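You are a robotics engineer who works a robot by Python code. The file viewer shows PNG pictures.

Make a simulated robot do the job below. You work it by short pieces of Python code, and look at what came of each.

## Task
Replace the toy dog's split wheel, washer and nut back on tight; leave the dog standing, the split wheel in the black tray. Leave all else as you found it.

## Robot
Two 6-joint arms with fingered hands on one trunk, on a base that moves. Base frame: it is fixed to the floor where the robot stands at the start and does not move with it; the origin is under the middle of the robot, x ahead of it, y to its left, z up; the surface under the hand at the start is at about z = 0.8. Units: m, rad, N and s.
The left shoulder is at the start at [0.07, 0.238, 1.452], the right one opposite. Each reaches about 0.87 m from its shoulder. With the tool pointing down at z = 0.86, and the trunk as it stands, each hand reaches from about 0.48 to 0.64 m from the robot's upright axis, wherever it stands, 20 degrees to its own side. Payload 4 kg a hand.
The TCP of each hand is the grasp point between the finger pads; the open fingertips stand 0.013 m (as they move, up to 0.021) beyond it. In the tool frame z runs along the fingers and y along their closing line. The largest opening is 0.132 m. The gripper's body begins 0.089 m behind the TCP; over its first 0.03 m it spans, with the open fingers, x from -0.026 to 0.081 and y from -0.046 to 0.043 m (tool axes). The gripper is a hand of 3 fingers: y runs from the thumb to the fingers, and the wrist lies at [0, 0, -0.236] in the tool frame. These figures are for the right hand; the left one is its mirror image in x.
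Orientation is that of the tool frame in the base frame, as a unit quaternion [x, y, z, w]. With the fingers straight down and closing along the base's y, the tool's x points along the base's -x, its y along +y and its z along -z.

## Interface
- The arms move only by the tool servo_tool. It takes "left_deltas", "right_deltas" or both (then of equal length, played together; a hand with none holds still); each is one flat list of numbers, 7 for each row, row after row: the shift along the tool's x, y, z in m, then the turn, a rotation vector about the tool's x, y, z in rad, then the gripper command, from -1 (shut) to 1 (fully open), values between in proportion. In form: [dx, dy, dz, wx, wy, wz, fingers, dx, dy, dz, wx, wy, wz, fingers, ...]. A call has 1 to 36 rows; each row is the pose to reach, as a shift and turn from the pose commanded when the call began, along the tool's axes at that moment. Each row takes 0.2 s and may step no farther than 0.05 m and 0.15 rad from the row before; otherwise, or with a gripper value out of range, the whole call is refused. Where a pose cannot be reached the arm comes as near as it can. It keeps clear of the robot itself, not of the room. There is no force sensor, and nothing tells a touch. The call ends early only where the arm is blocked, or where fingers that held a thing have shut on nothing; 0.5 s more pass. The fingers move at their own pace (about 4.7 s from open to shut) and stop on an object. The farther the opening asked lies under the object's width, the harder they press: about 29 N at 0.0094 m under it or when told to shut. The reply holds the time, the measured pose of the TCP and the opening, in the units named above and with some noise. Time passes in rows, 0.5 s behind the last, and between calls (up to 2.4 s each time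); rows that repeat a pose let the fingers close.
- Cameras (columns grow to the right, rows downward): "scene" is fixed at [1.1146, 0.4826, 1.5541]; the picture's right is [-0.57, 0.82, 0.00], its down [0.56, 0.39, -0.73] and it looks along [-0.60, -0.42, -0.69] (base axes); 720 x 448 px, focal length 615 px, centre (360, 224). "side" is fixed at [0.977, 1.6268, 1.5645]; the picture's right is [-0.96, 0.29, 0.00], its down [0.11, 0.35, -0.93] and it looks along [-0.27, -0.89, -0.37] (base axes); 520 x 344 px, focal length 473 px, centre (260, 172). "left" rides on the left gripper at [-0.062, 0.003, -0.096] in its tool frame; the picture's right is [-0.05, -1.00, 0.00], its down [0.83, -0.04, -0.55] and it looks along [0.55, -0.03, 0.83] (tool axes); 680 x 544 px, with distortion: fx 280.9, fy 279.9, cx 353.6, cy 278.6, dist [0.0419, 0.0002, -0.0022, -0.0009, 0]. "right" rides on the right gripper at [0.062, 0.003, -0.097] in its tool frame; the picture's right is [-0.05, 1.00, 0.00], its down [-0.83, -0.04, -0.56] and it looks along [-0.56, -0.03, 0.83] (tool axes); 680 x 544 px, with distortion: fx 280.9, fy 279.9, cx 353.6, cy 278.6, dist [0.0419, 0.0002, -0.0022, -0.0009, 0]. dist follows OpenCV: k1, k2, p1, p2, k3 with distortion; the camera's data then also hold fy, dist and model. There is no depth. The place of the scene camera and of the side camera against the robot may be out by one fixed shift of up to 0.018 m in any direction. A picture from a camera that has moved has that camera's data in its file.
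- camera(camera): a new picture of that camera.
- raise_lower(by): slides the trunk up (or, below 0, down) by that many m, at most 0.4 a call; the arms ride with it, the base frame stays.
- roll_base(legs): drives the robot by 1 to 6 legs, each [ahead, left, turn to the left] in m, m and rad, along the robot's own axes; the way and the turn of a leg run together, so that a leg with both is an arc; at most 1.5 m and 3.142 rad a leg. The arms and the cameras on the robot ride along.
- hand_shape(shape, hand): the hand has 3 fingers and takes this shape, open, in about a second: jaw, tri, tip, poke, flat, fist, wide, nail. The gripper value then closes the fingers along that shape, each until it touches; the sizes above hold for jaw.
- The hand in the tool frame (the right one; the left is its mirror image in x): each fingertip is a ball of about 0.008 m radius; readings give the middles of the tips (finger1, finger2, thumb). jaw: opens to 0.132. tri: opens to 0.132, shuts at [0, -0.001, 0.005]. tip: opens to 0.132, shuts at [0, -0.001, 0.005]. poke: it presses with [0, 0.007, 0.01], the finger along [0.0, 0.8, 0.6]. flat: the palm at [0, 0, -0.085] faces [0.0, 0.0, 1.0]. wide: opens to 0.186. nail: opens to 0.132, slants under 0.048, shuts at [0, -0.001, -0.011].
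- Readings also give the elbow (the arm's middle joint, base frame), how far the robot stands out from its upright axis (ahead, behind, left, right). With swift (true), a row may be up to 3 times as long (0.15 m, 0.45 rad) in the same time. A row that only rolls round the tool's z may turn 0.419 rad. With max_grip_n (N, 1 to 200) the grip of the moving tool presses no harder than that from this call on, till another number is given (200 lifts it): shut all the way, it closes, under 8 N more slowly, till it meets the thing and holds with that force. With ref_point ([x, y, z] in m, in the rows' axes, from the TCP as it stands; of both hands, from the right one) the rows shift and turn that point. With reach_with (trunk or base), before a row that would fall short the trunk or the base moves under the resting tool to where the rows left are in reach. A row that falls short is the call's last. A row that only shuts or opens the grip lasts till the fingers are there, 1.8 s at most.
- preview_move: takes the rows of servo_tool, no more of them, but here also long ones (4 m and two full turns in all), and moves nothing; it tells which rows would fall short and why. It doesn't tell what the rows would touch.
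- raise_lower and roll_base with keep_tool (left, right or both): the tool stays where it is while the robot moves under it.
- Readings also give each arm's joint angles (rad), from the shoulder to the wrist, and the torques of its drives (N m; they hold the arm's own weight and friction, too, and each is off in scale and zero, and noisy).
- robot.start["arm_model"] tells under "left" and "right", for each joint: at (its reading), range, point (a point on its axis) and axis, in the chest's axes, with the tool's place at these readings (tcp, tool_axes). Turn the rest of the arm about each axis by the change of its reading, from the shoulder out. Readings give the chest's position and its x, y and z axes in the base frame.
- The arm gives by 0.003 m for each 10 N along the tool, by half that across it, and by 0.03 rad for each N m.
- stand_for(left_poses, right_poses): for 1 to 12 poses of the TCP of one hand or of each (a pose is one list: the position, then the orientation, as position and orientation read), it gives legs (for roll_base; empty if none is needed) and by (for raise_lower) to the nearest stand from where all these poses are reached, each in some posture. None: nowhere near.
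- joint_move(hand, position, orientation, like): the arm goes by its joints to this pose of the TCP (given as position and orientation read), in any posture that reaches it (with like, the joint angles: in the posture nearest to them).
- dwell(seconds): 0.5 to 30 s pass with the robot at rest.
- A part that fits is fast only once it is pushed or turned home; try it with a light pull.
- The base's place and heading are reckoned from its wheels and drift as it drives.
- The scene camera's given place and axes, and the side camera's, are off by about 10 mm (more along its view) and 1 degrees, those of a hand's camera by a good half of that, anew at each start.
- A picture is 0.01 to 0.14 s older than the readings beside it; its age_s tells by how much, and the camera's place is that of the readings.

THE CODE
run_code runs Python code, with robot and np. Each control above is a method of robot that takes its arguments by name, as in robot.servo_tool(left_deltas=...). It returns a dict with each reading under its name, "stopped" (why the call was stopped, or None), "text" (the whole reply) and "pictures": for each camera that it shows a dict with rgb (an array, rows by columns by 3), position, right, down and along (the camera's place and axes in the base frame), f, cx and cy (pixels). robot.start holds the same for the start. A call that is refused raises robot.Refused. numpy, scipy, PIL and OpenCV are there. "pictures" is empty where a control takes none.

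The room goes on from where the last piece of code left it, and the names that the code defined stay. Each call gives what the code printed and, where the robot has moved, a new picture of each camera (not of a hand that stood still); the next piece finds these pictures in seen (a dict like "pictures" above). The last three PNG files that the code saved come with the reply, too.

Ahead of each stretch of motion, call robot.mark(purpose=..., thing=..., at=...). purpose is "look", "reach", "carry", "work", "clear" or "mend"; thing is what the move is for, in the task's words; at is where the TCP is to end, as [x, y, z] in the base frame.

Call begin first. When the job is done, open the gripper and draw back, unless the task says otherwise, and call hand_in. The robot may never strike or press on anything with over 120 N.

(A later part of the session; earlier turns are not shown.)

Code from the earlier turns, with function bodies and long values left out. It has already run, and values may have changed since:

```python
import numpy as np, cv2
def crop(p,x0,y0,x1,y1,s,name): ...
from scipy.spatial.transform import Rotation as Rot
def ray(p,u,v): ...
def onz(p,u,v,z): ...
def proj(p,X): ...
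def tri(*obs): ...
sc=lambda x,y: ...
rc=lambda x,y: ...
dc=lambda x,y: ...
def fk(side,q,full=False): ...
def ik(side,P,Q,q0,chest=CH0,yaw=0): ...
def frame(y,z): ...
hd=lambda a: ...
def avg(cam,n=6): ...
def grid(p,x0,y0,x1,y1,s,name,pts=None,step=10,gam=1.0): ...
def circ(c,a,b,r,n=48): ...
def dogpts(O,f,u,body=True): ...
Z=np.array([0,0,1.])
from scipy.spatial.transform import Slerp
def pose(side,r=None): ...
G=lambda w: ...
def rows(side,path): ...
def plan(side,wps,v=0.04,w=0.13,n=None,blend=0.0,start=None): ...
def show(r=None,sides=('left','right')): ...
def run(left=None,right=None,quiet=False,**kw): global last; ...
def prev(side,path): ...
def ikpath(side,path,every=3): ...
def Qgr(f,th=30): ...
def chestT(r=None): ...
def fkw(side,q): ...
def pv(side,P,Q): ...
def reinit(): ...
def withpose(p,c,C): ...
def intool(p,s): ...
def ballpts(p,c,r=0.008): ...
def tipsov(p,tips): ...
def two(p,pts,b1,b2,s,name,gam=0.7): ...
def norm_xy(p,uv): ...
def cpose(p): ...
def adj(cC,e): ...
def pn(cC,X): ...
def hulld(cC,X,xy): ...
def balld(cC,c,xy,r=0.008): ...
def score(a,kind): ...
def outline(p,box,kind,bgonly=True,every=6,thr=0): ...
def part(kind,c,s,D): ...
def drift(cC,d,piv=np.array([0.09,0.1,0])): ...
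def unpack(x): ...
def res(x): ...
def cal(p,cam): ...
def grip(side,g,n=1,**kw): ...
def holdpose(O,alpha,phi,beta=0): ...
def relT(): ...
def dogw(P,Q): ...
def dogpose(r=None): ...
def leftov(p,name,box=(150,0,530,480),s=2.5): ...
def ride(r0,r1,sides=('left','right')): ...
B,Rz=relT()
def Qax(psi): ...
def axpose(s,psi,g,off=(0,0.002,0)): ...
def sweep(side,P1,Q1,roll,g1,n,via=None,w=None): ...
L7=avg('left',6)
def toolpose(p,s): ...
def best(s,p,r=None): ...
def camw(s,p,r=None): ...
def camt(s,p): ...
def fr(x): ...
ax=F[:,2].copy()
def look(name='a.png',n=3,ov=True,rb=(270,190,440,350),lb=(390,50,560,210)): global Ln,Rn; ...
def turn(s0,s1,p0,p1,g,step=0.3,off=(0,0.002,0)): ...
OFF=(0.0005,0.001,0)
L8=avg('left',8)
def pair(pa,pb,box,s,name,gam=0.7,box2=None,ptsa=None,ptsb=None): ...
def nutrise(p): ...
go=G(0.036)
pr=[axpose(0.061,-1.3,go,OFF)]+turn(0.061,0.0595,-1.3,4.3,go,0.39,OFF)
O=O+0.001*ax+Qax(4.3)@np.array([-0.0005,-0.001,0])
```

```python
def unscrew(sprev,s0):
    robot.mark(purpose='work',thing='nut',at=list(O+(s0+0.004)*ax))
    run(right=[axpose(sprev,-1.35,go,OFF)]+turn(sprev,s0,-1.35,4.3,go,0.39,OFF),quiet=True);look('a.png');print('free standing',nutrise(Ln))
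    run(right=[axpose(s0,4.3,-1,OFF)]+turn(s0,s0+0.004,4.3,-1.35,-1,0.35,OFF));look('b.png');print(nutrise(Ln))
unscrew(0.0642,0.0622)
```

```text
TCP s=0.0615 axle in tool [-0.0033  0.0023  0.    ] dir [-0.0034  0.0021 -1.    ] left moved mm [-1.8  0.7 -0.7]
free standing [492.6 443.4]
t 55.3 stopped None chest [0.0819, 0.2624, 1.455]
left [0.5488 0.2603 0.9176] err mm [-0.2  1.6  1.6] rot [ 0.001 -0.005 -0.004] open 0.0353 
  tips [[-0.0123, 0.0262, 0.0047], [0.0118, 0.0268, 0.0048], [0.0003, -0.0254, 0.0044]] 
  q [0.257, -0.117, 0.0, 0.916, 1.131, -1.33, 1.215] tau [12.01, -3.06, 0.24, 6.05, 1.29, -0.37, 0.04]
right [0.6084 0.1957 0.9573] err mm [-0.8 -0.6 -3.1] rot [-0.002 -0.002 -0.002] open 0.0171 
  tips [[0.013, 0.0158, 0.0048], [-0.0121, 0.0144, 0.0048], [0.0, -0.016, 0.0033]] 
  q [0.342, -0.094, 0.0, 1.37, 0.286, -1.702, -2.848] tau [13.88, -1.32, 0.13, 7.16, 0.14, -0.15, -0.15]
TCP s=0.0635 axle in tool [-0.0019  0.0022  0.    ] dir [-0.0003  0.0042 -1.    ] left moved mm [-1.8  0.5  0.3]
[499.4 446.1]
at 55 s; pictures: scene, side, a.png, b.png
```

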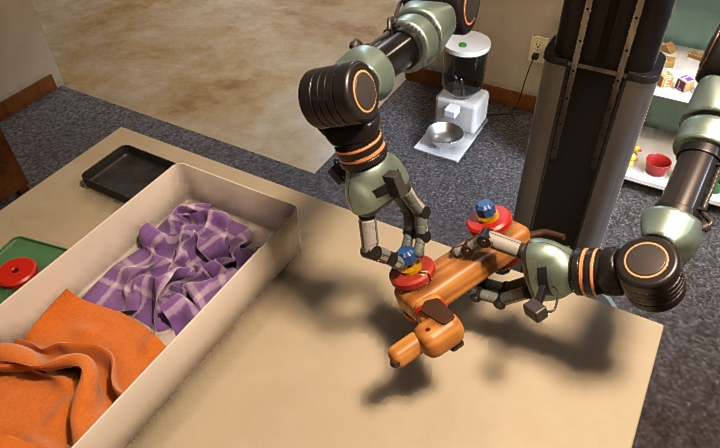

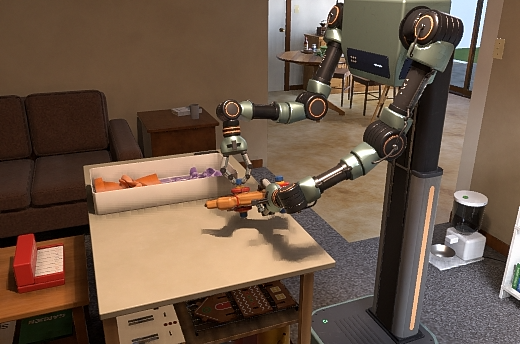

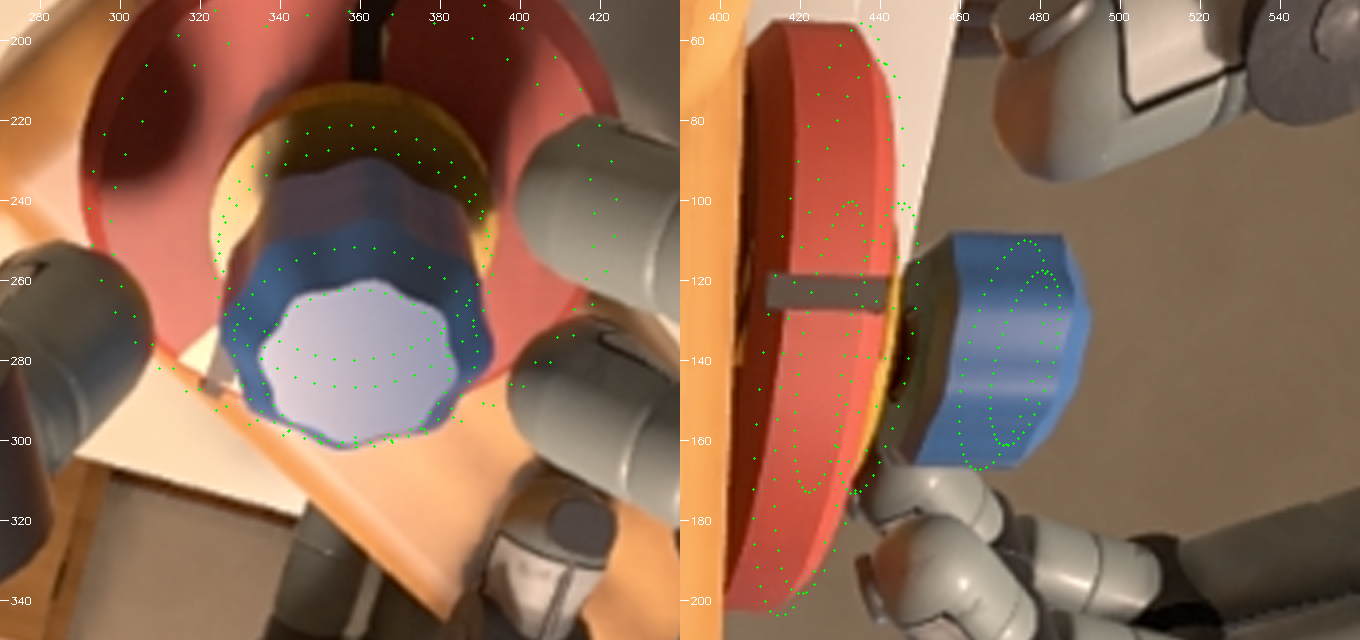

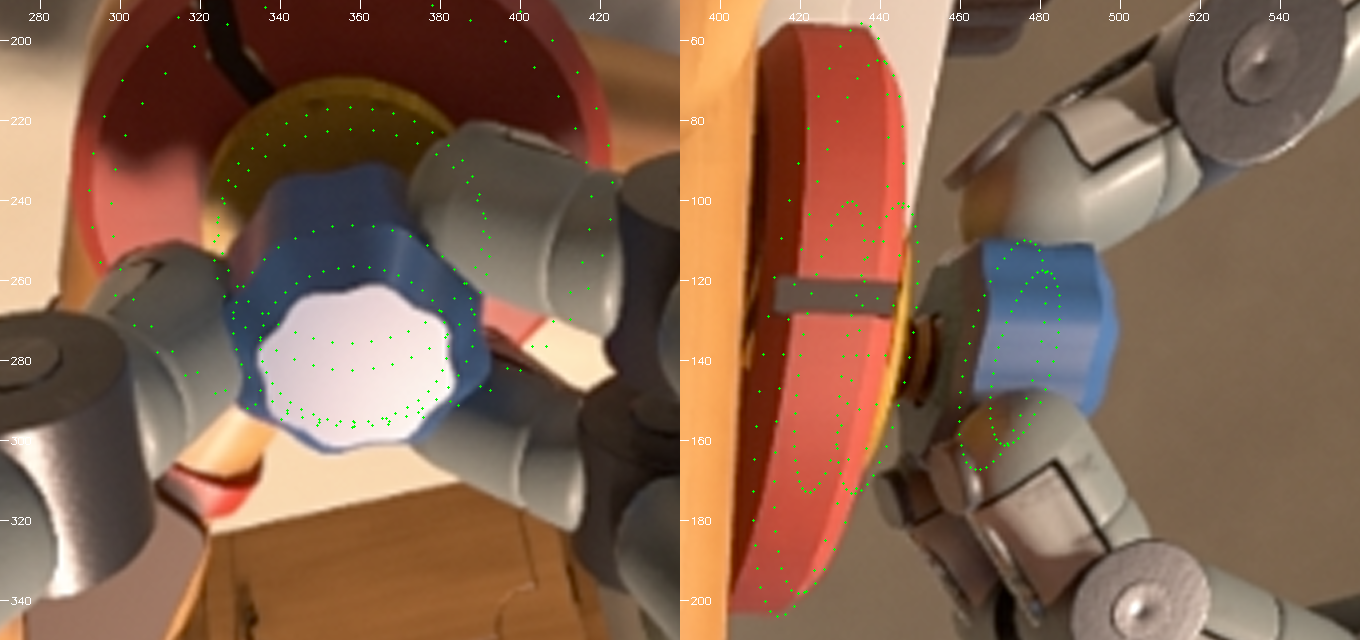

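```python
unscrew(0.0662,0.0647)
```

```text
TCP s=0.0647 axle in tool [-0.0028  0.0012 -0.    ] dir [ 0.0005  0.0004 -1.    ] left moved mm [-1.7  0.7 -0.7]
free standing [497.4 443.4]
t 65.2 stopped None chest [0.0822, 0.2625, 1.455]
left [0.5489 0.2606 0.9171] err mm [-0.1  1.9  1.1] rot [ 0.003  0.001 -0.   ] open 0.0352 
  tips [[-0.0123, 0.0262, 0.0047], [0.0118, 0.0268, 0.0048], [0.0003, -0.0254, 0.0044]] 
  q [0.257, -0.117, 0.0, 0.916, 1.127, -1.33, 1.222] tau [12.54, -3.92, 0.25, 6.95, 1.94, -0.61, -0.13]
right [0.6093 0.1951 0.9603] err mm [-0.  -0.3 -2.4] rot [-0.001  0.002 -0.004] open 0.0157 
  tips [[0.0119, 0.0178, 0.0051], [-0.0125, 0.0154, 0.0046], [-0.0001, -0.0134, 0.0043]] 
  q [0.344, -0.096, 0.0, 1.379, 0.286, -1.712, -2.841] tau [13.41, -2.1, 0.13, 6.54, 0.27, -0.1, -0.08]
TCP s=0.0679 axle in tool [-0.0014  0.0022 -0.    ] dir [ 0.0029  0.001  -1.    ] left moved mm [-1.7  0.7 -0.7]
[506.6 443.2]
at 65 s; pictures: scene, right, side, a.png, b.png
```

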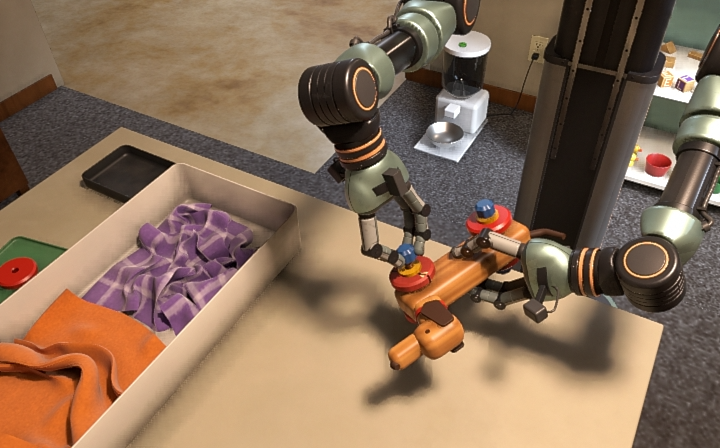

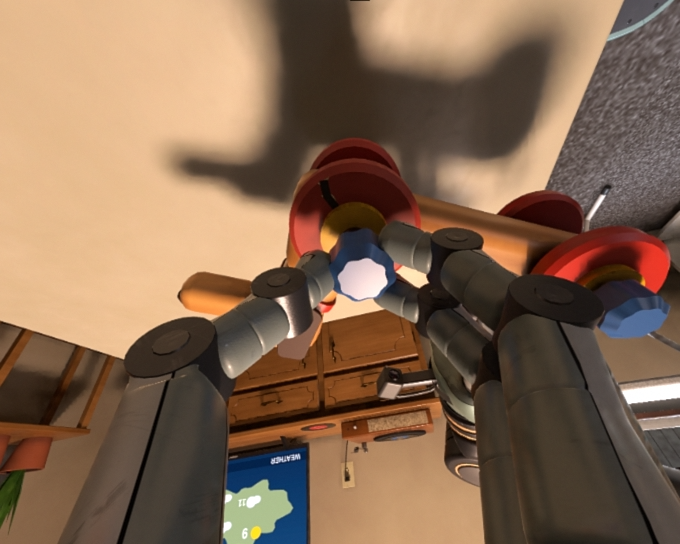

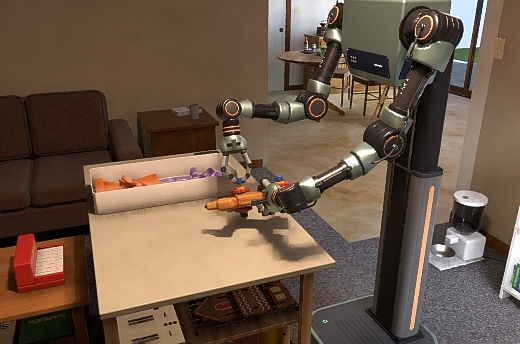

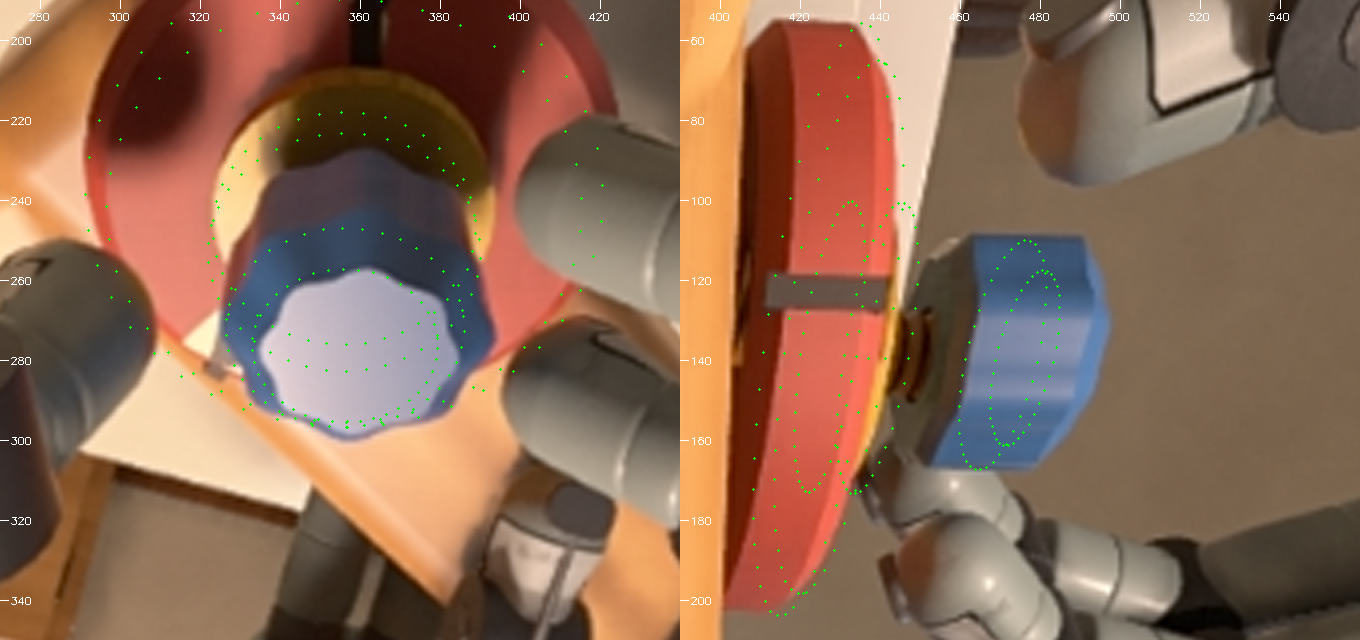

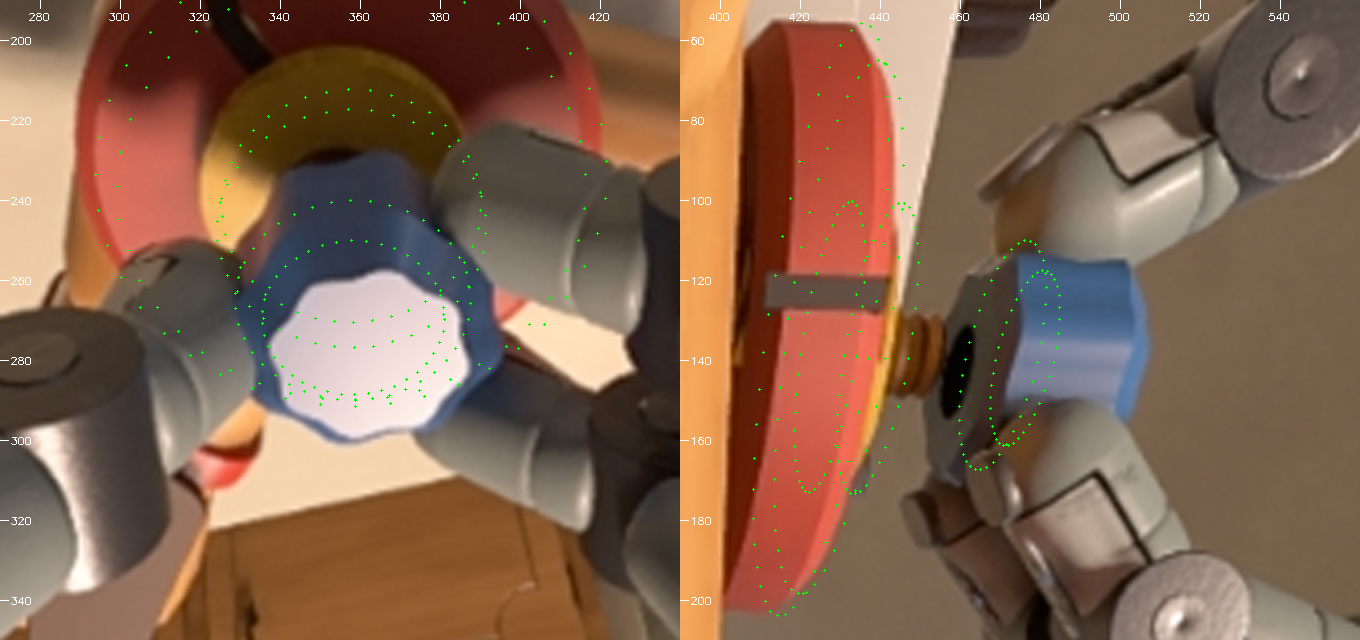

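```python
Lnutoff,Rnutoff=avg('left',6),avg('right',6)
W=lambda x,y,z:B+Rz@np.array([x,y,z])
def Qv(psi): return frame(Rz@[0,1,0],-Z)@Rot.from_rotvec([0,0,psi]).as_matrix()
Pn=W(0.54,-0.235,0.822)
pr=plan('right',[axpose(0.09,-1.35,-1,OFF),(W(0.535,-0.215,0.955),Slerp([0,1],Rot.from_matrix([Qax(-1.35),Qv(-1.25)]))(0.7).as_matrix(),-1),(W(0.54,-0.235,0.87),Qv(-1.25),-1),(Pn,None,-1)],v=0.03,blend=0.8)
ikpath('right',pr);prev('right',pr)
robot.mark(purpose='carry',thing='nut',at=list(Pn-[0,0,0.007]))
run(right=pr)
Rn=avg('right',3);Sn=avg('scene',4);u,v=proj(cal(Sn,'scene'),Pn)[0].astype(int)
pair(Rn,Sn,(290,200,430,340),5,'a.png',box2=(u-70,v-80,u+70,v+60));grid(Sn,u-35,v-30,u+35,v+30,14,'b.png')
```

```text
0 [0.6101 0.1896 0.9744] [ 0.36 -0.08  0.    1.41  0.3  -1.76 -2.83] 0.0
3 [0.6276 0.1155 0.9604] [ 0.38 -0.01  0.    1.37  0.16 -1.75 -2.83] 0.0
6 [0.6371 0.082  0.8921] [ 0.41 -0.01  0.    1.12  0.02 -1.53 -2.83] 0.0
9 [0.6389 0.0769 0.822 ] [ 0.5  -0.01  0.    0.74 -0.01 -1.25 -2.82] 0.0
every row is in reach
right fingertips at the last pose, as now bent (base frame): [[0.619, 0.069, 0.815], [0.627, 0.092, 0.815], [0.653, 0.074, 0.816]]
t 67.7 stopped None chest [0.0826, 0.2623, 1.455]
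left [0.5491 0.2605 0.917 ] err mm [0.1 1.8 1. ] rot [ 0.003  0.001 -0.   ] open 0.0352 
  tips [[-0.0123, 0.0262, 0.0047], [0.0118, 0.0268, 0.0048], [0.0003, -0.0254, 0.0044]] 
  q [0.257, -0.117, 0.0, 0.918, 1.126, -1.33, 1.222] tau [11.96, -4.01, 0.23, 7.24, 1.96, -0.66, -0.13]
right [0.6401 0.0791 0.8204] err mm [ 1.2  2.2 -1.6] rot [-0.001  0.004  0.004] open 0.0157 
  tips [[0.0119, 0.0178, 0.0051], [-0.0125, 0.0154, 0.0046], [-0.0001, -0.0134, 0.0043]] 
  q [0.504, -0.012, 0.0, 0.738, -0.01, -1.243, -2.813] tau [14.41, 0.44, 0.36, 5.95, -0.02, -0.15, -0.12]
at 68 s; pictures: scene, right, side, a.png, b.png
```

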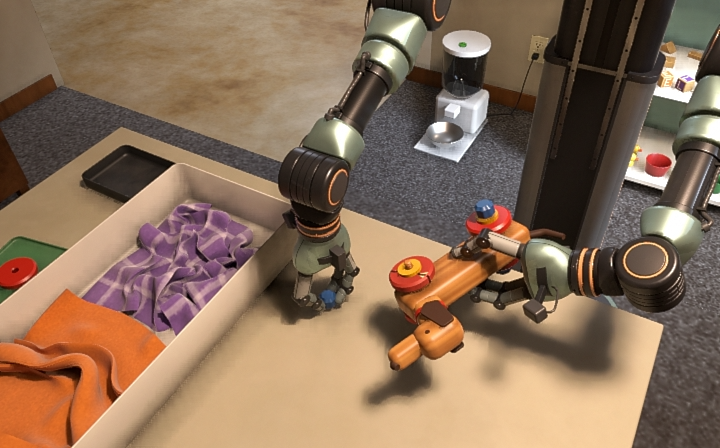

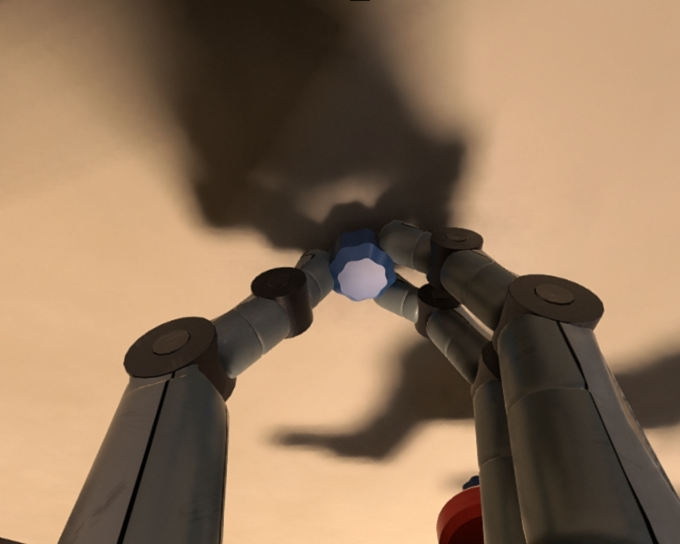

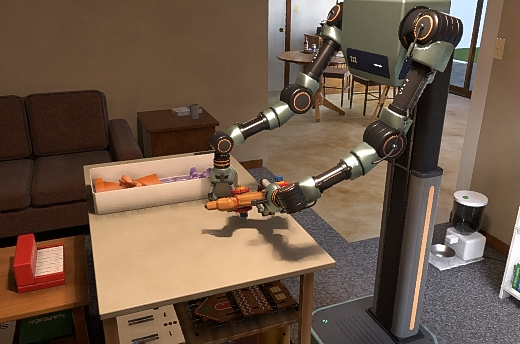

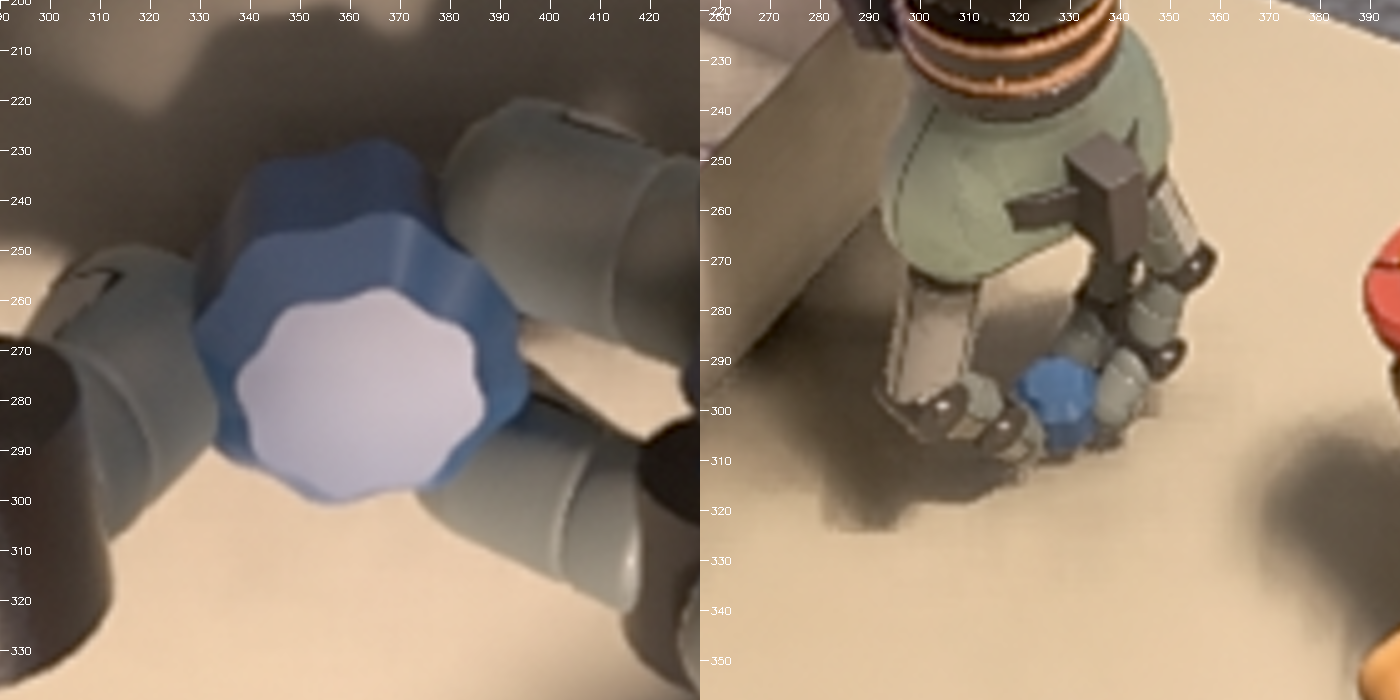

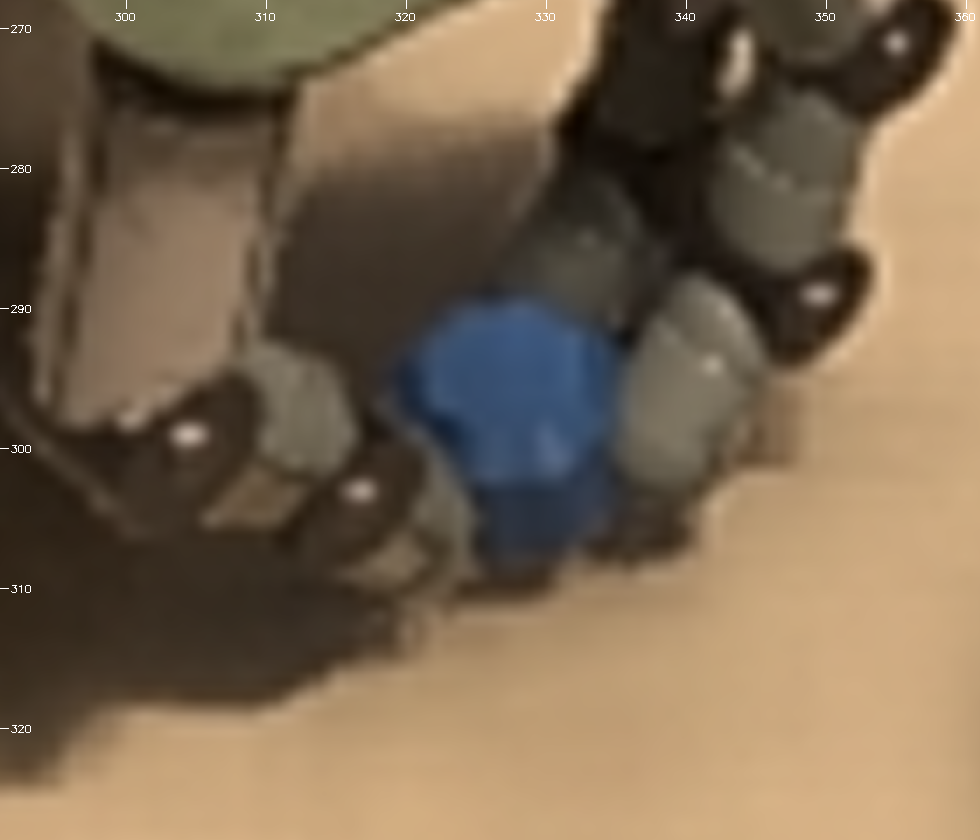

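```python
Pn=W(0.54,-0.235,0.815)
run(right=plan('right',[(Pn,None,None)],n=2))
Rn=avg('right',3);Sn=avg('scene',4)
pair(Rn,Sn,(290,180,430,320),5,'a.png',box2=(u-70,v-80,u+70,v+60));print(best('right',Rn)[0])
```

```text
t 68.4 stopped None chest [0.0823, 0.2623, 1.4551]
left [0.549  0.2605 0.9171] err mm [0.  1.8 1.1] rot [ 0.003  0.001 -0.   ] open 0.0352 
  tips [[-0.0123, 0.0262, 0.0047], [0.0118, 0.0268, 0.0048], [0.0003, -0.0254, 0.0044]] 
  q [0.257, -0.117, 0.0, 0.918, 1.127, -1.33, 1.222] tau [12.15, -3.79, 0.22, 7.22, 1.95, -0.61, -0.14]
right [0.6385 0.0774 0.8132] err mm [-0.4  0.5 -1.8] rot [-0.001  0.004  0.004] open 0.0157 
  tips [[0.0119, 0.0178, 0.0051], [-0.0125, 0.0154, 0.0046], [-0.0001, -0.0134, 0.0043]] 
  q [0.522, -0.009, 0.0, 0.686, -0.009, -1.208, -2.815] tau [14.81, 0.79, 0.09, 5.25, -0.04, 0.0, -0.13]
[0.6387 0.0772 0.8138]
at 68 s; pictures: scene, right, side, a.png
```

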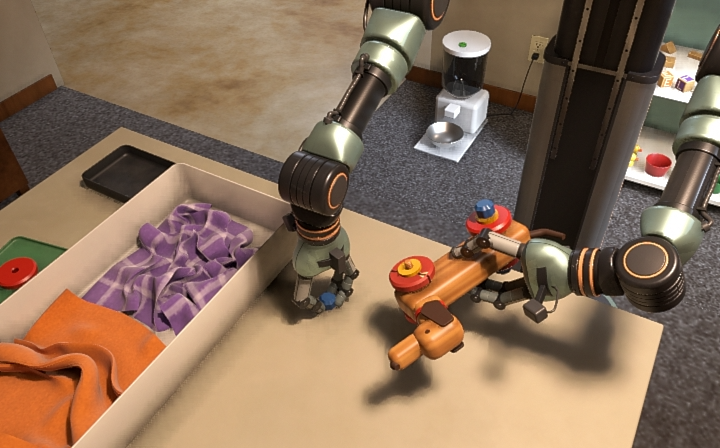

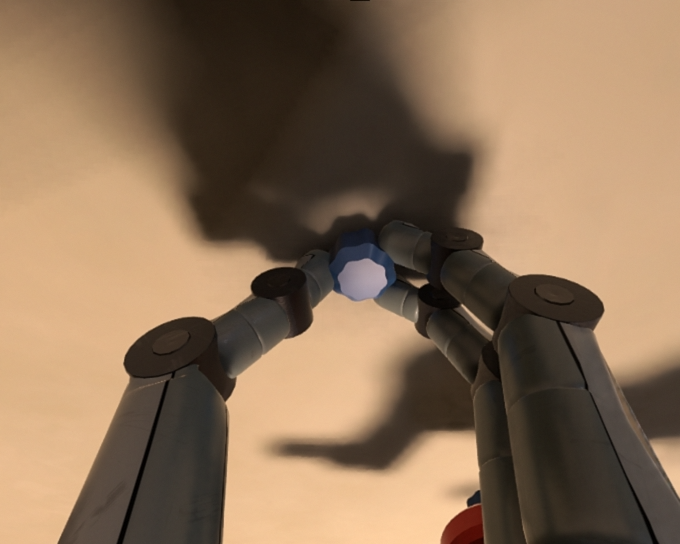

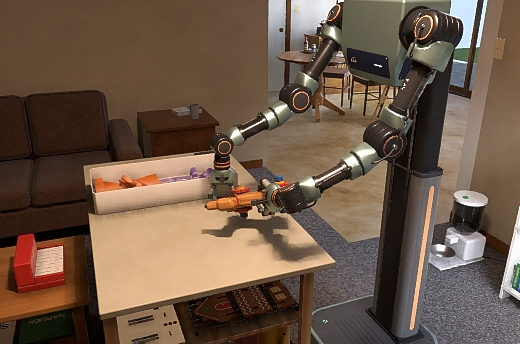

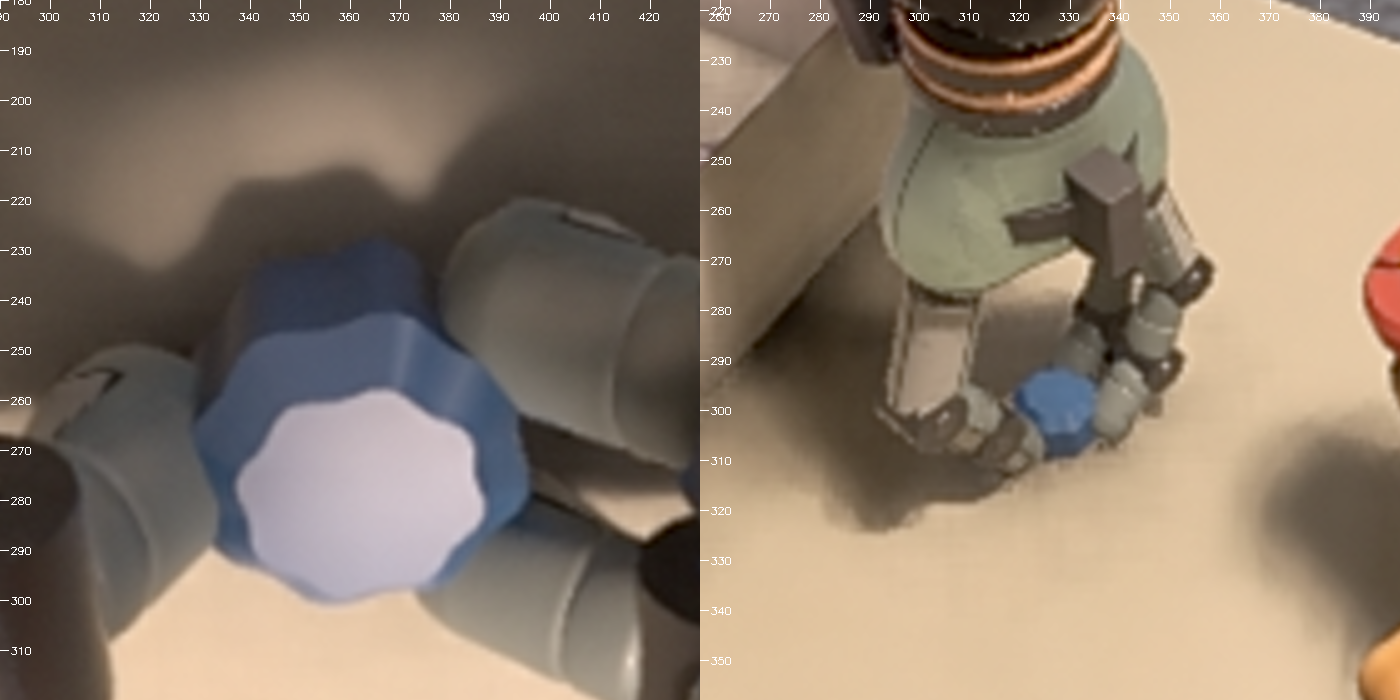

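```python
robot.mark(purpose='clear',thing='nut',at=list(Pn+[0,0,0.05]))
Rb=Rn;grip('right',G(0.038))
Rn=avg('right',3);pair(Rb,Rn,(290,190,430,330),5,'a.png');Rnutset=camw('right',Rn);print(best('right',Rn)[0])
Ln=avg('left',6);Sn=avg('scene',6);pair(Ln,Sn,(410,100,480,170),10,'b.png',box2=(378,235,448,305))
pair(Lnutoff,Rnutoff,(420,95,520,185),7,'c.png',box2=(280,165,430,255))
```

```text
t 70.7 stopped None chest [0.0823, 0.2623, 1.455]
left [0.5489 0.2605 0.917 ] err mm [-0.1  1.8  1. ] rot [ 0.003  0.001 -0.   ] open 0.0352 
  tips [[-0.0123, 0.0262, 0.0047], [0.0118, 0.0268, 0.0048], [0.0003, -0.0254, 0.0044]] 
  q [0.257, -0.117, 0.0, 0.918, 1.127, -1.33, 1.222] tau [12.78, -3.97, 0.22, 6.79, 1.95, -0.6, -0.13]
right [0.6405 0.0775 0.8143] err mm [ 1.6  0.6 -0.7] rot [-0.001  0.004  0.004] open 0.04 
  tips [[0.0121, 0.0288, 0.005], [-0.0114, 0.0287, 0.0041], [-0.0003, -0.0284, 0.004]] 
  q [0.527, -0.009, 0.0, 0.679, -0.009, -1.206, -2.815] tau [15.13, 0.85, 0.2, 5.41, 0.02, -0.18, -0.15]
[0.6393 0.0778 0.8143]
at 71 s; pictures: scene, right, side, a.png, b.png, c.png
```

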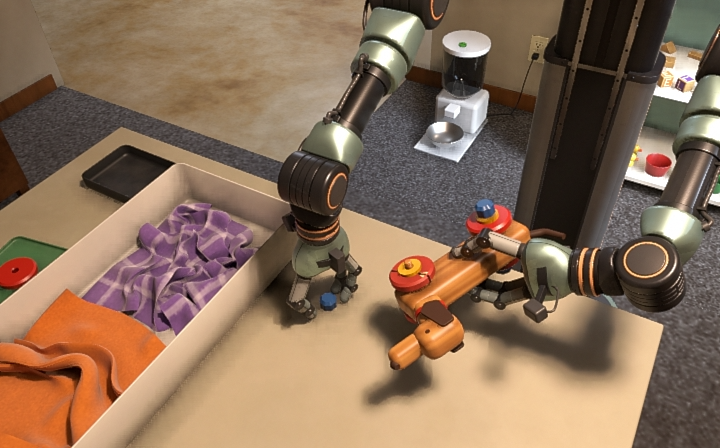

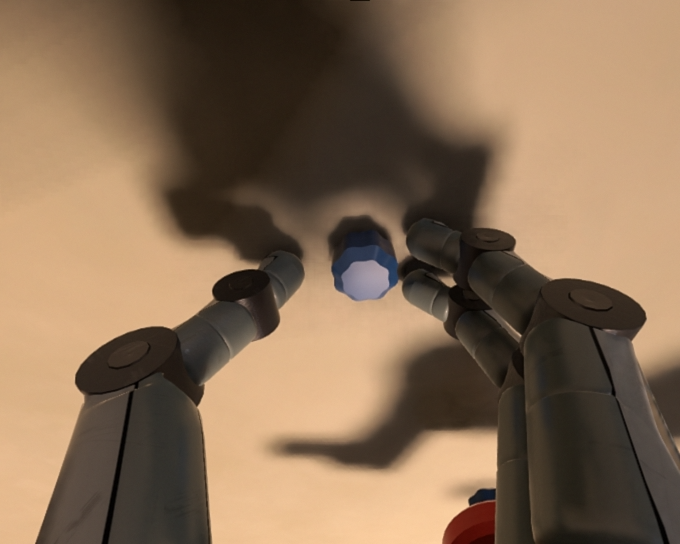

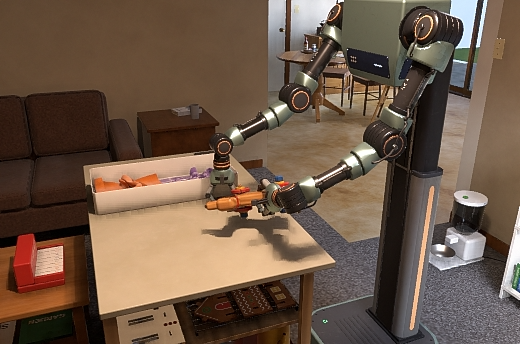

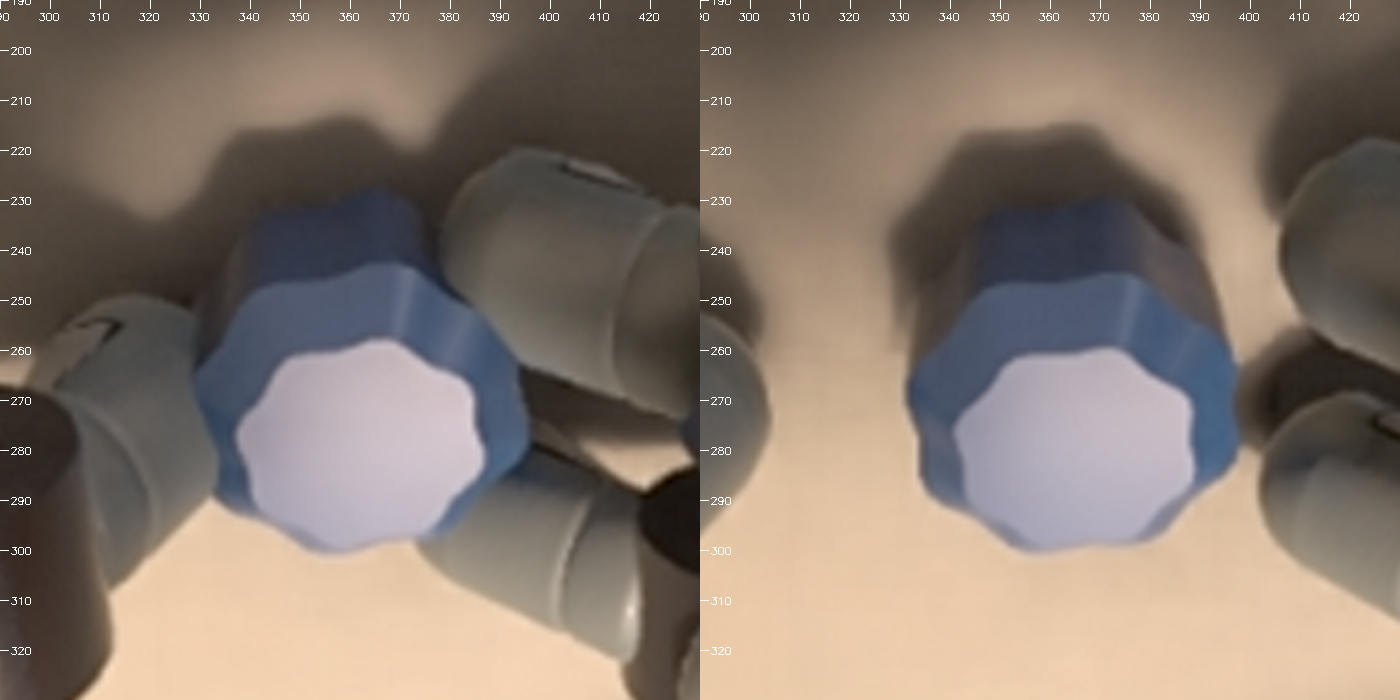

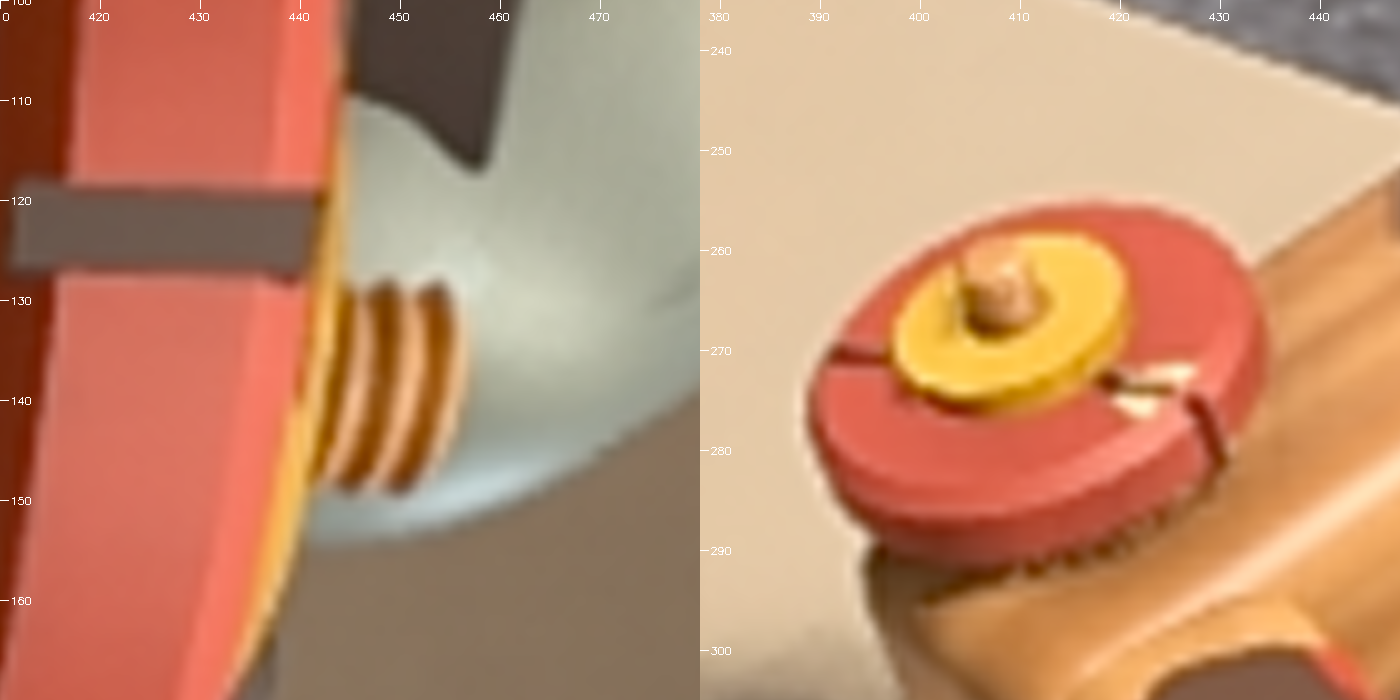

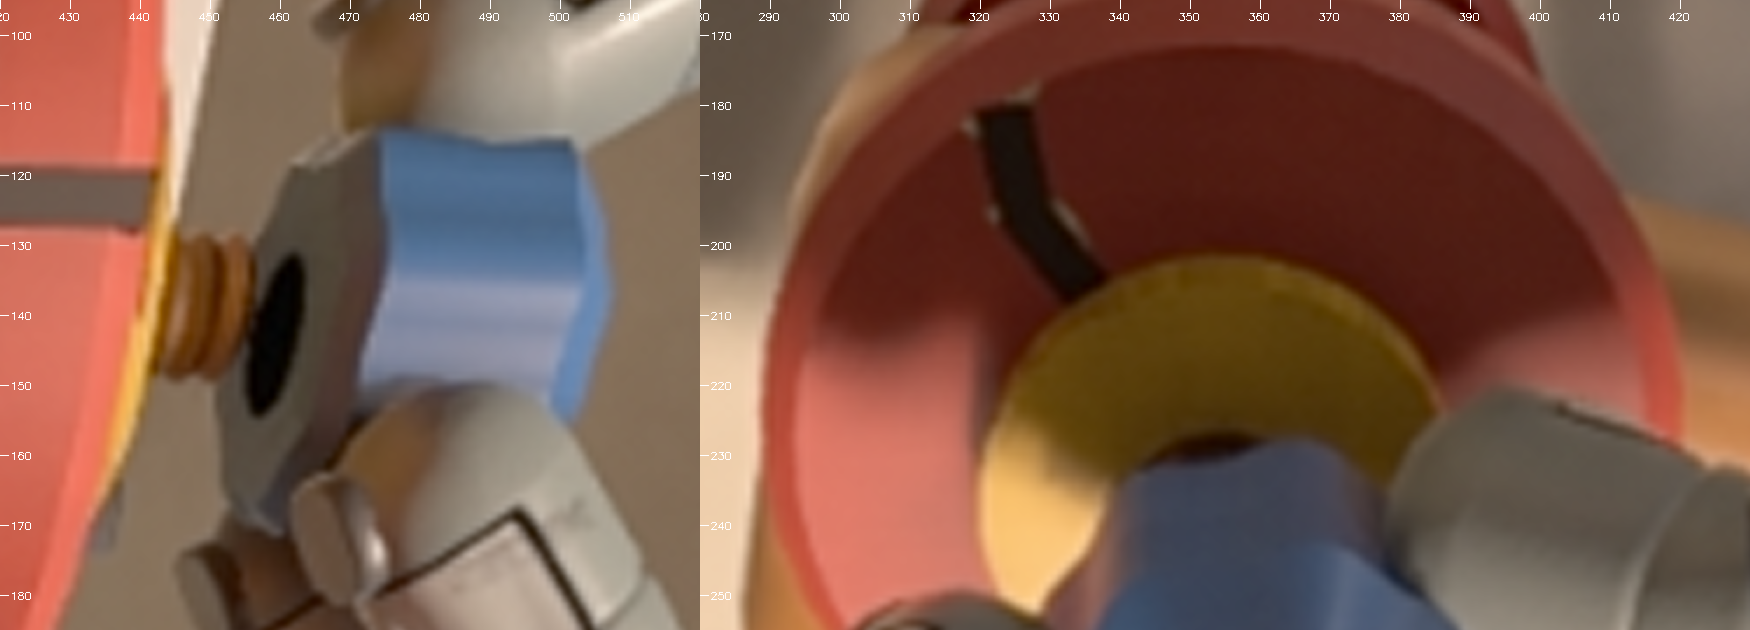

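```python
def mid(Qa,Qb,t): return Slerp([0,1],Rot.from_matrix([Qa,Qb]))(t).as_matrix()
PS=-1.25
pr=plan('right',[(W(0.54,-0.235,0.87),None,G(0.042)),(W(0.535,-0.21,0.955),mid(Qv(PS),Qax(PS),0.5),G(0.042)),axpose(0.095,PS,G(0.042),OFF),axpose(0.072,PS,G(0.042),OFF)],v=0.035,blend=0.8)
robot.mark(purpose='reach',thing='washer',at=list(O+0.05*ax))
run(right=pr);look('a.png',n=5)
pair(Rn,Ln,(315,185,400,270),9,'b.png',box2=(410,95,495,180),gam=0.8)
```

```text
t 73.5 stopped None chest [0.0822, 0.2625, 1.455]
left [0.549  0.2606 0.917 ] err mm [0.  1.9 1. ] rot [ 0.003  0.001 -0.   ] open 0.0352 
  tips [[-0.0123, 0.0262, 0.0047], [0.0118, 0.0268, 0.0048], [0.0003, -0.0254, 0.0044]] 
  q [0.257, -0.117, 0.0, 0.916, 1.127, -1.33, 1.222] tau [12.69, -3.97, 0.2, 6.84, 1.95, -0.63, -0.13]
right [0.6082 0.193  0.9614] err mm [-1.3 -1.1 -4.3] rot [ 0.    -0.003 -0.   ] open 0.0414 
  tips [[0.0121, 0.0288, 0.005], [-0.0115, 0.0293, 0.0054], [-0.0002, -0.0296, 0.0046]] 
  q [0.34, -0.089, 0.0, 1.386, 0.295, -1.717, -2.747] tau [13.25, -0.66, 0.13, 6.59, 0.32, 0.0, -0.14]
TCP s=0.0695 axle in tool [-0.0023  0.002  -0.    ] dir [-0.0007 -0.0008 -1.    ] left moved mm [-1.6  0.7 -0.7]
at 74 s; pictures: scene, right, side, a.png, b.png
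```

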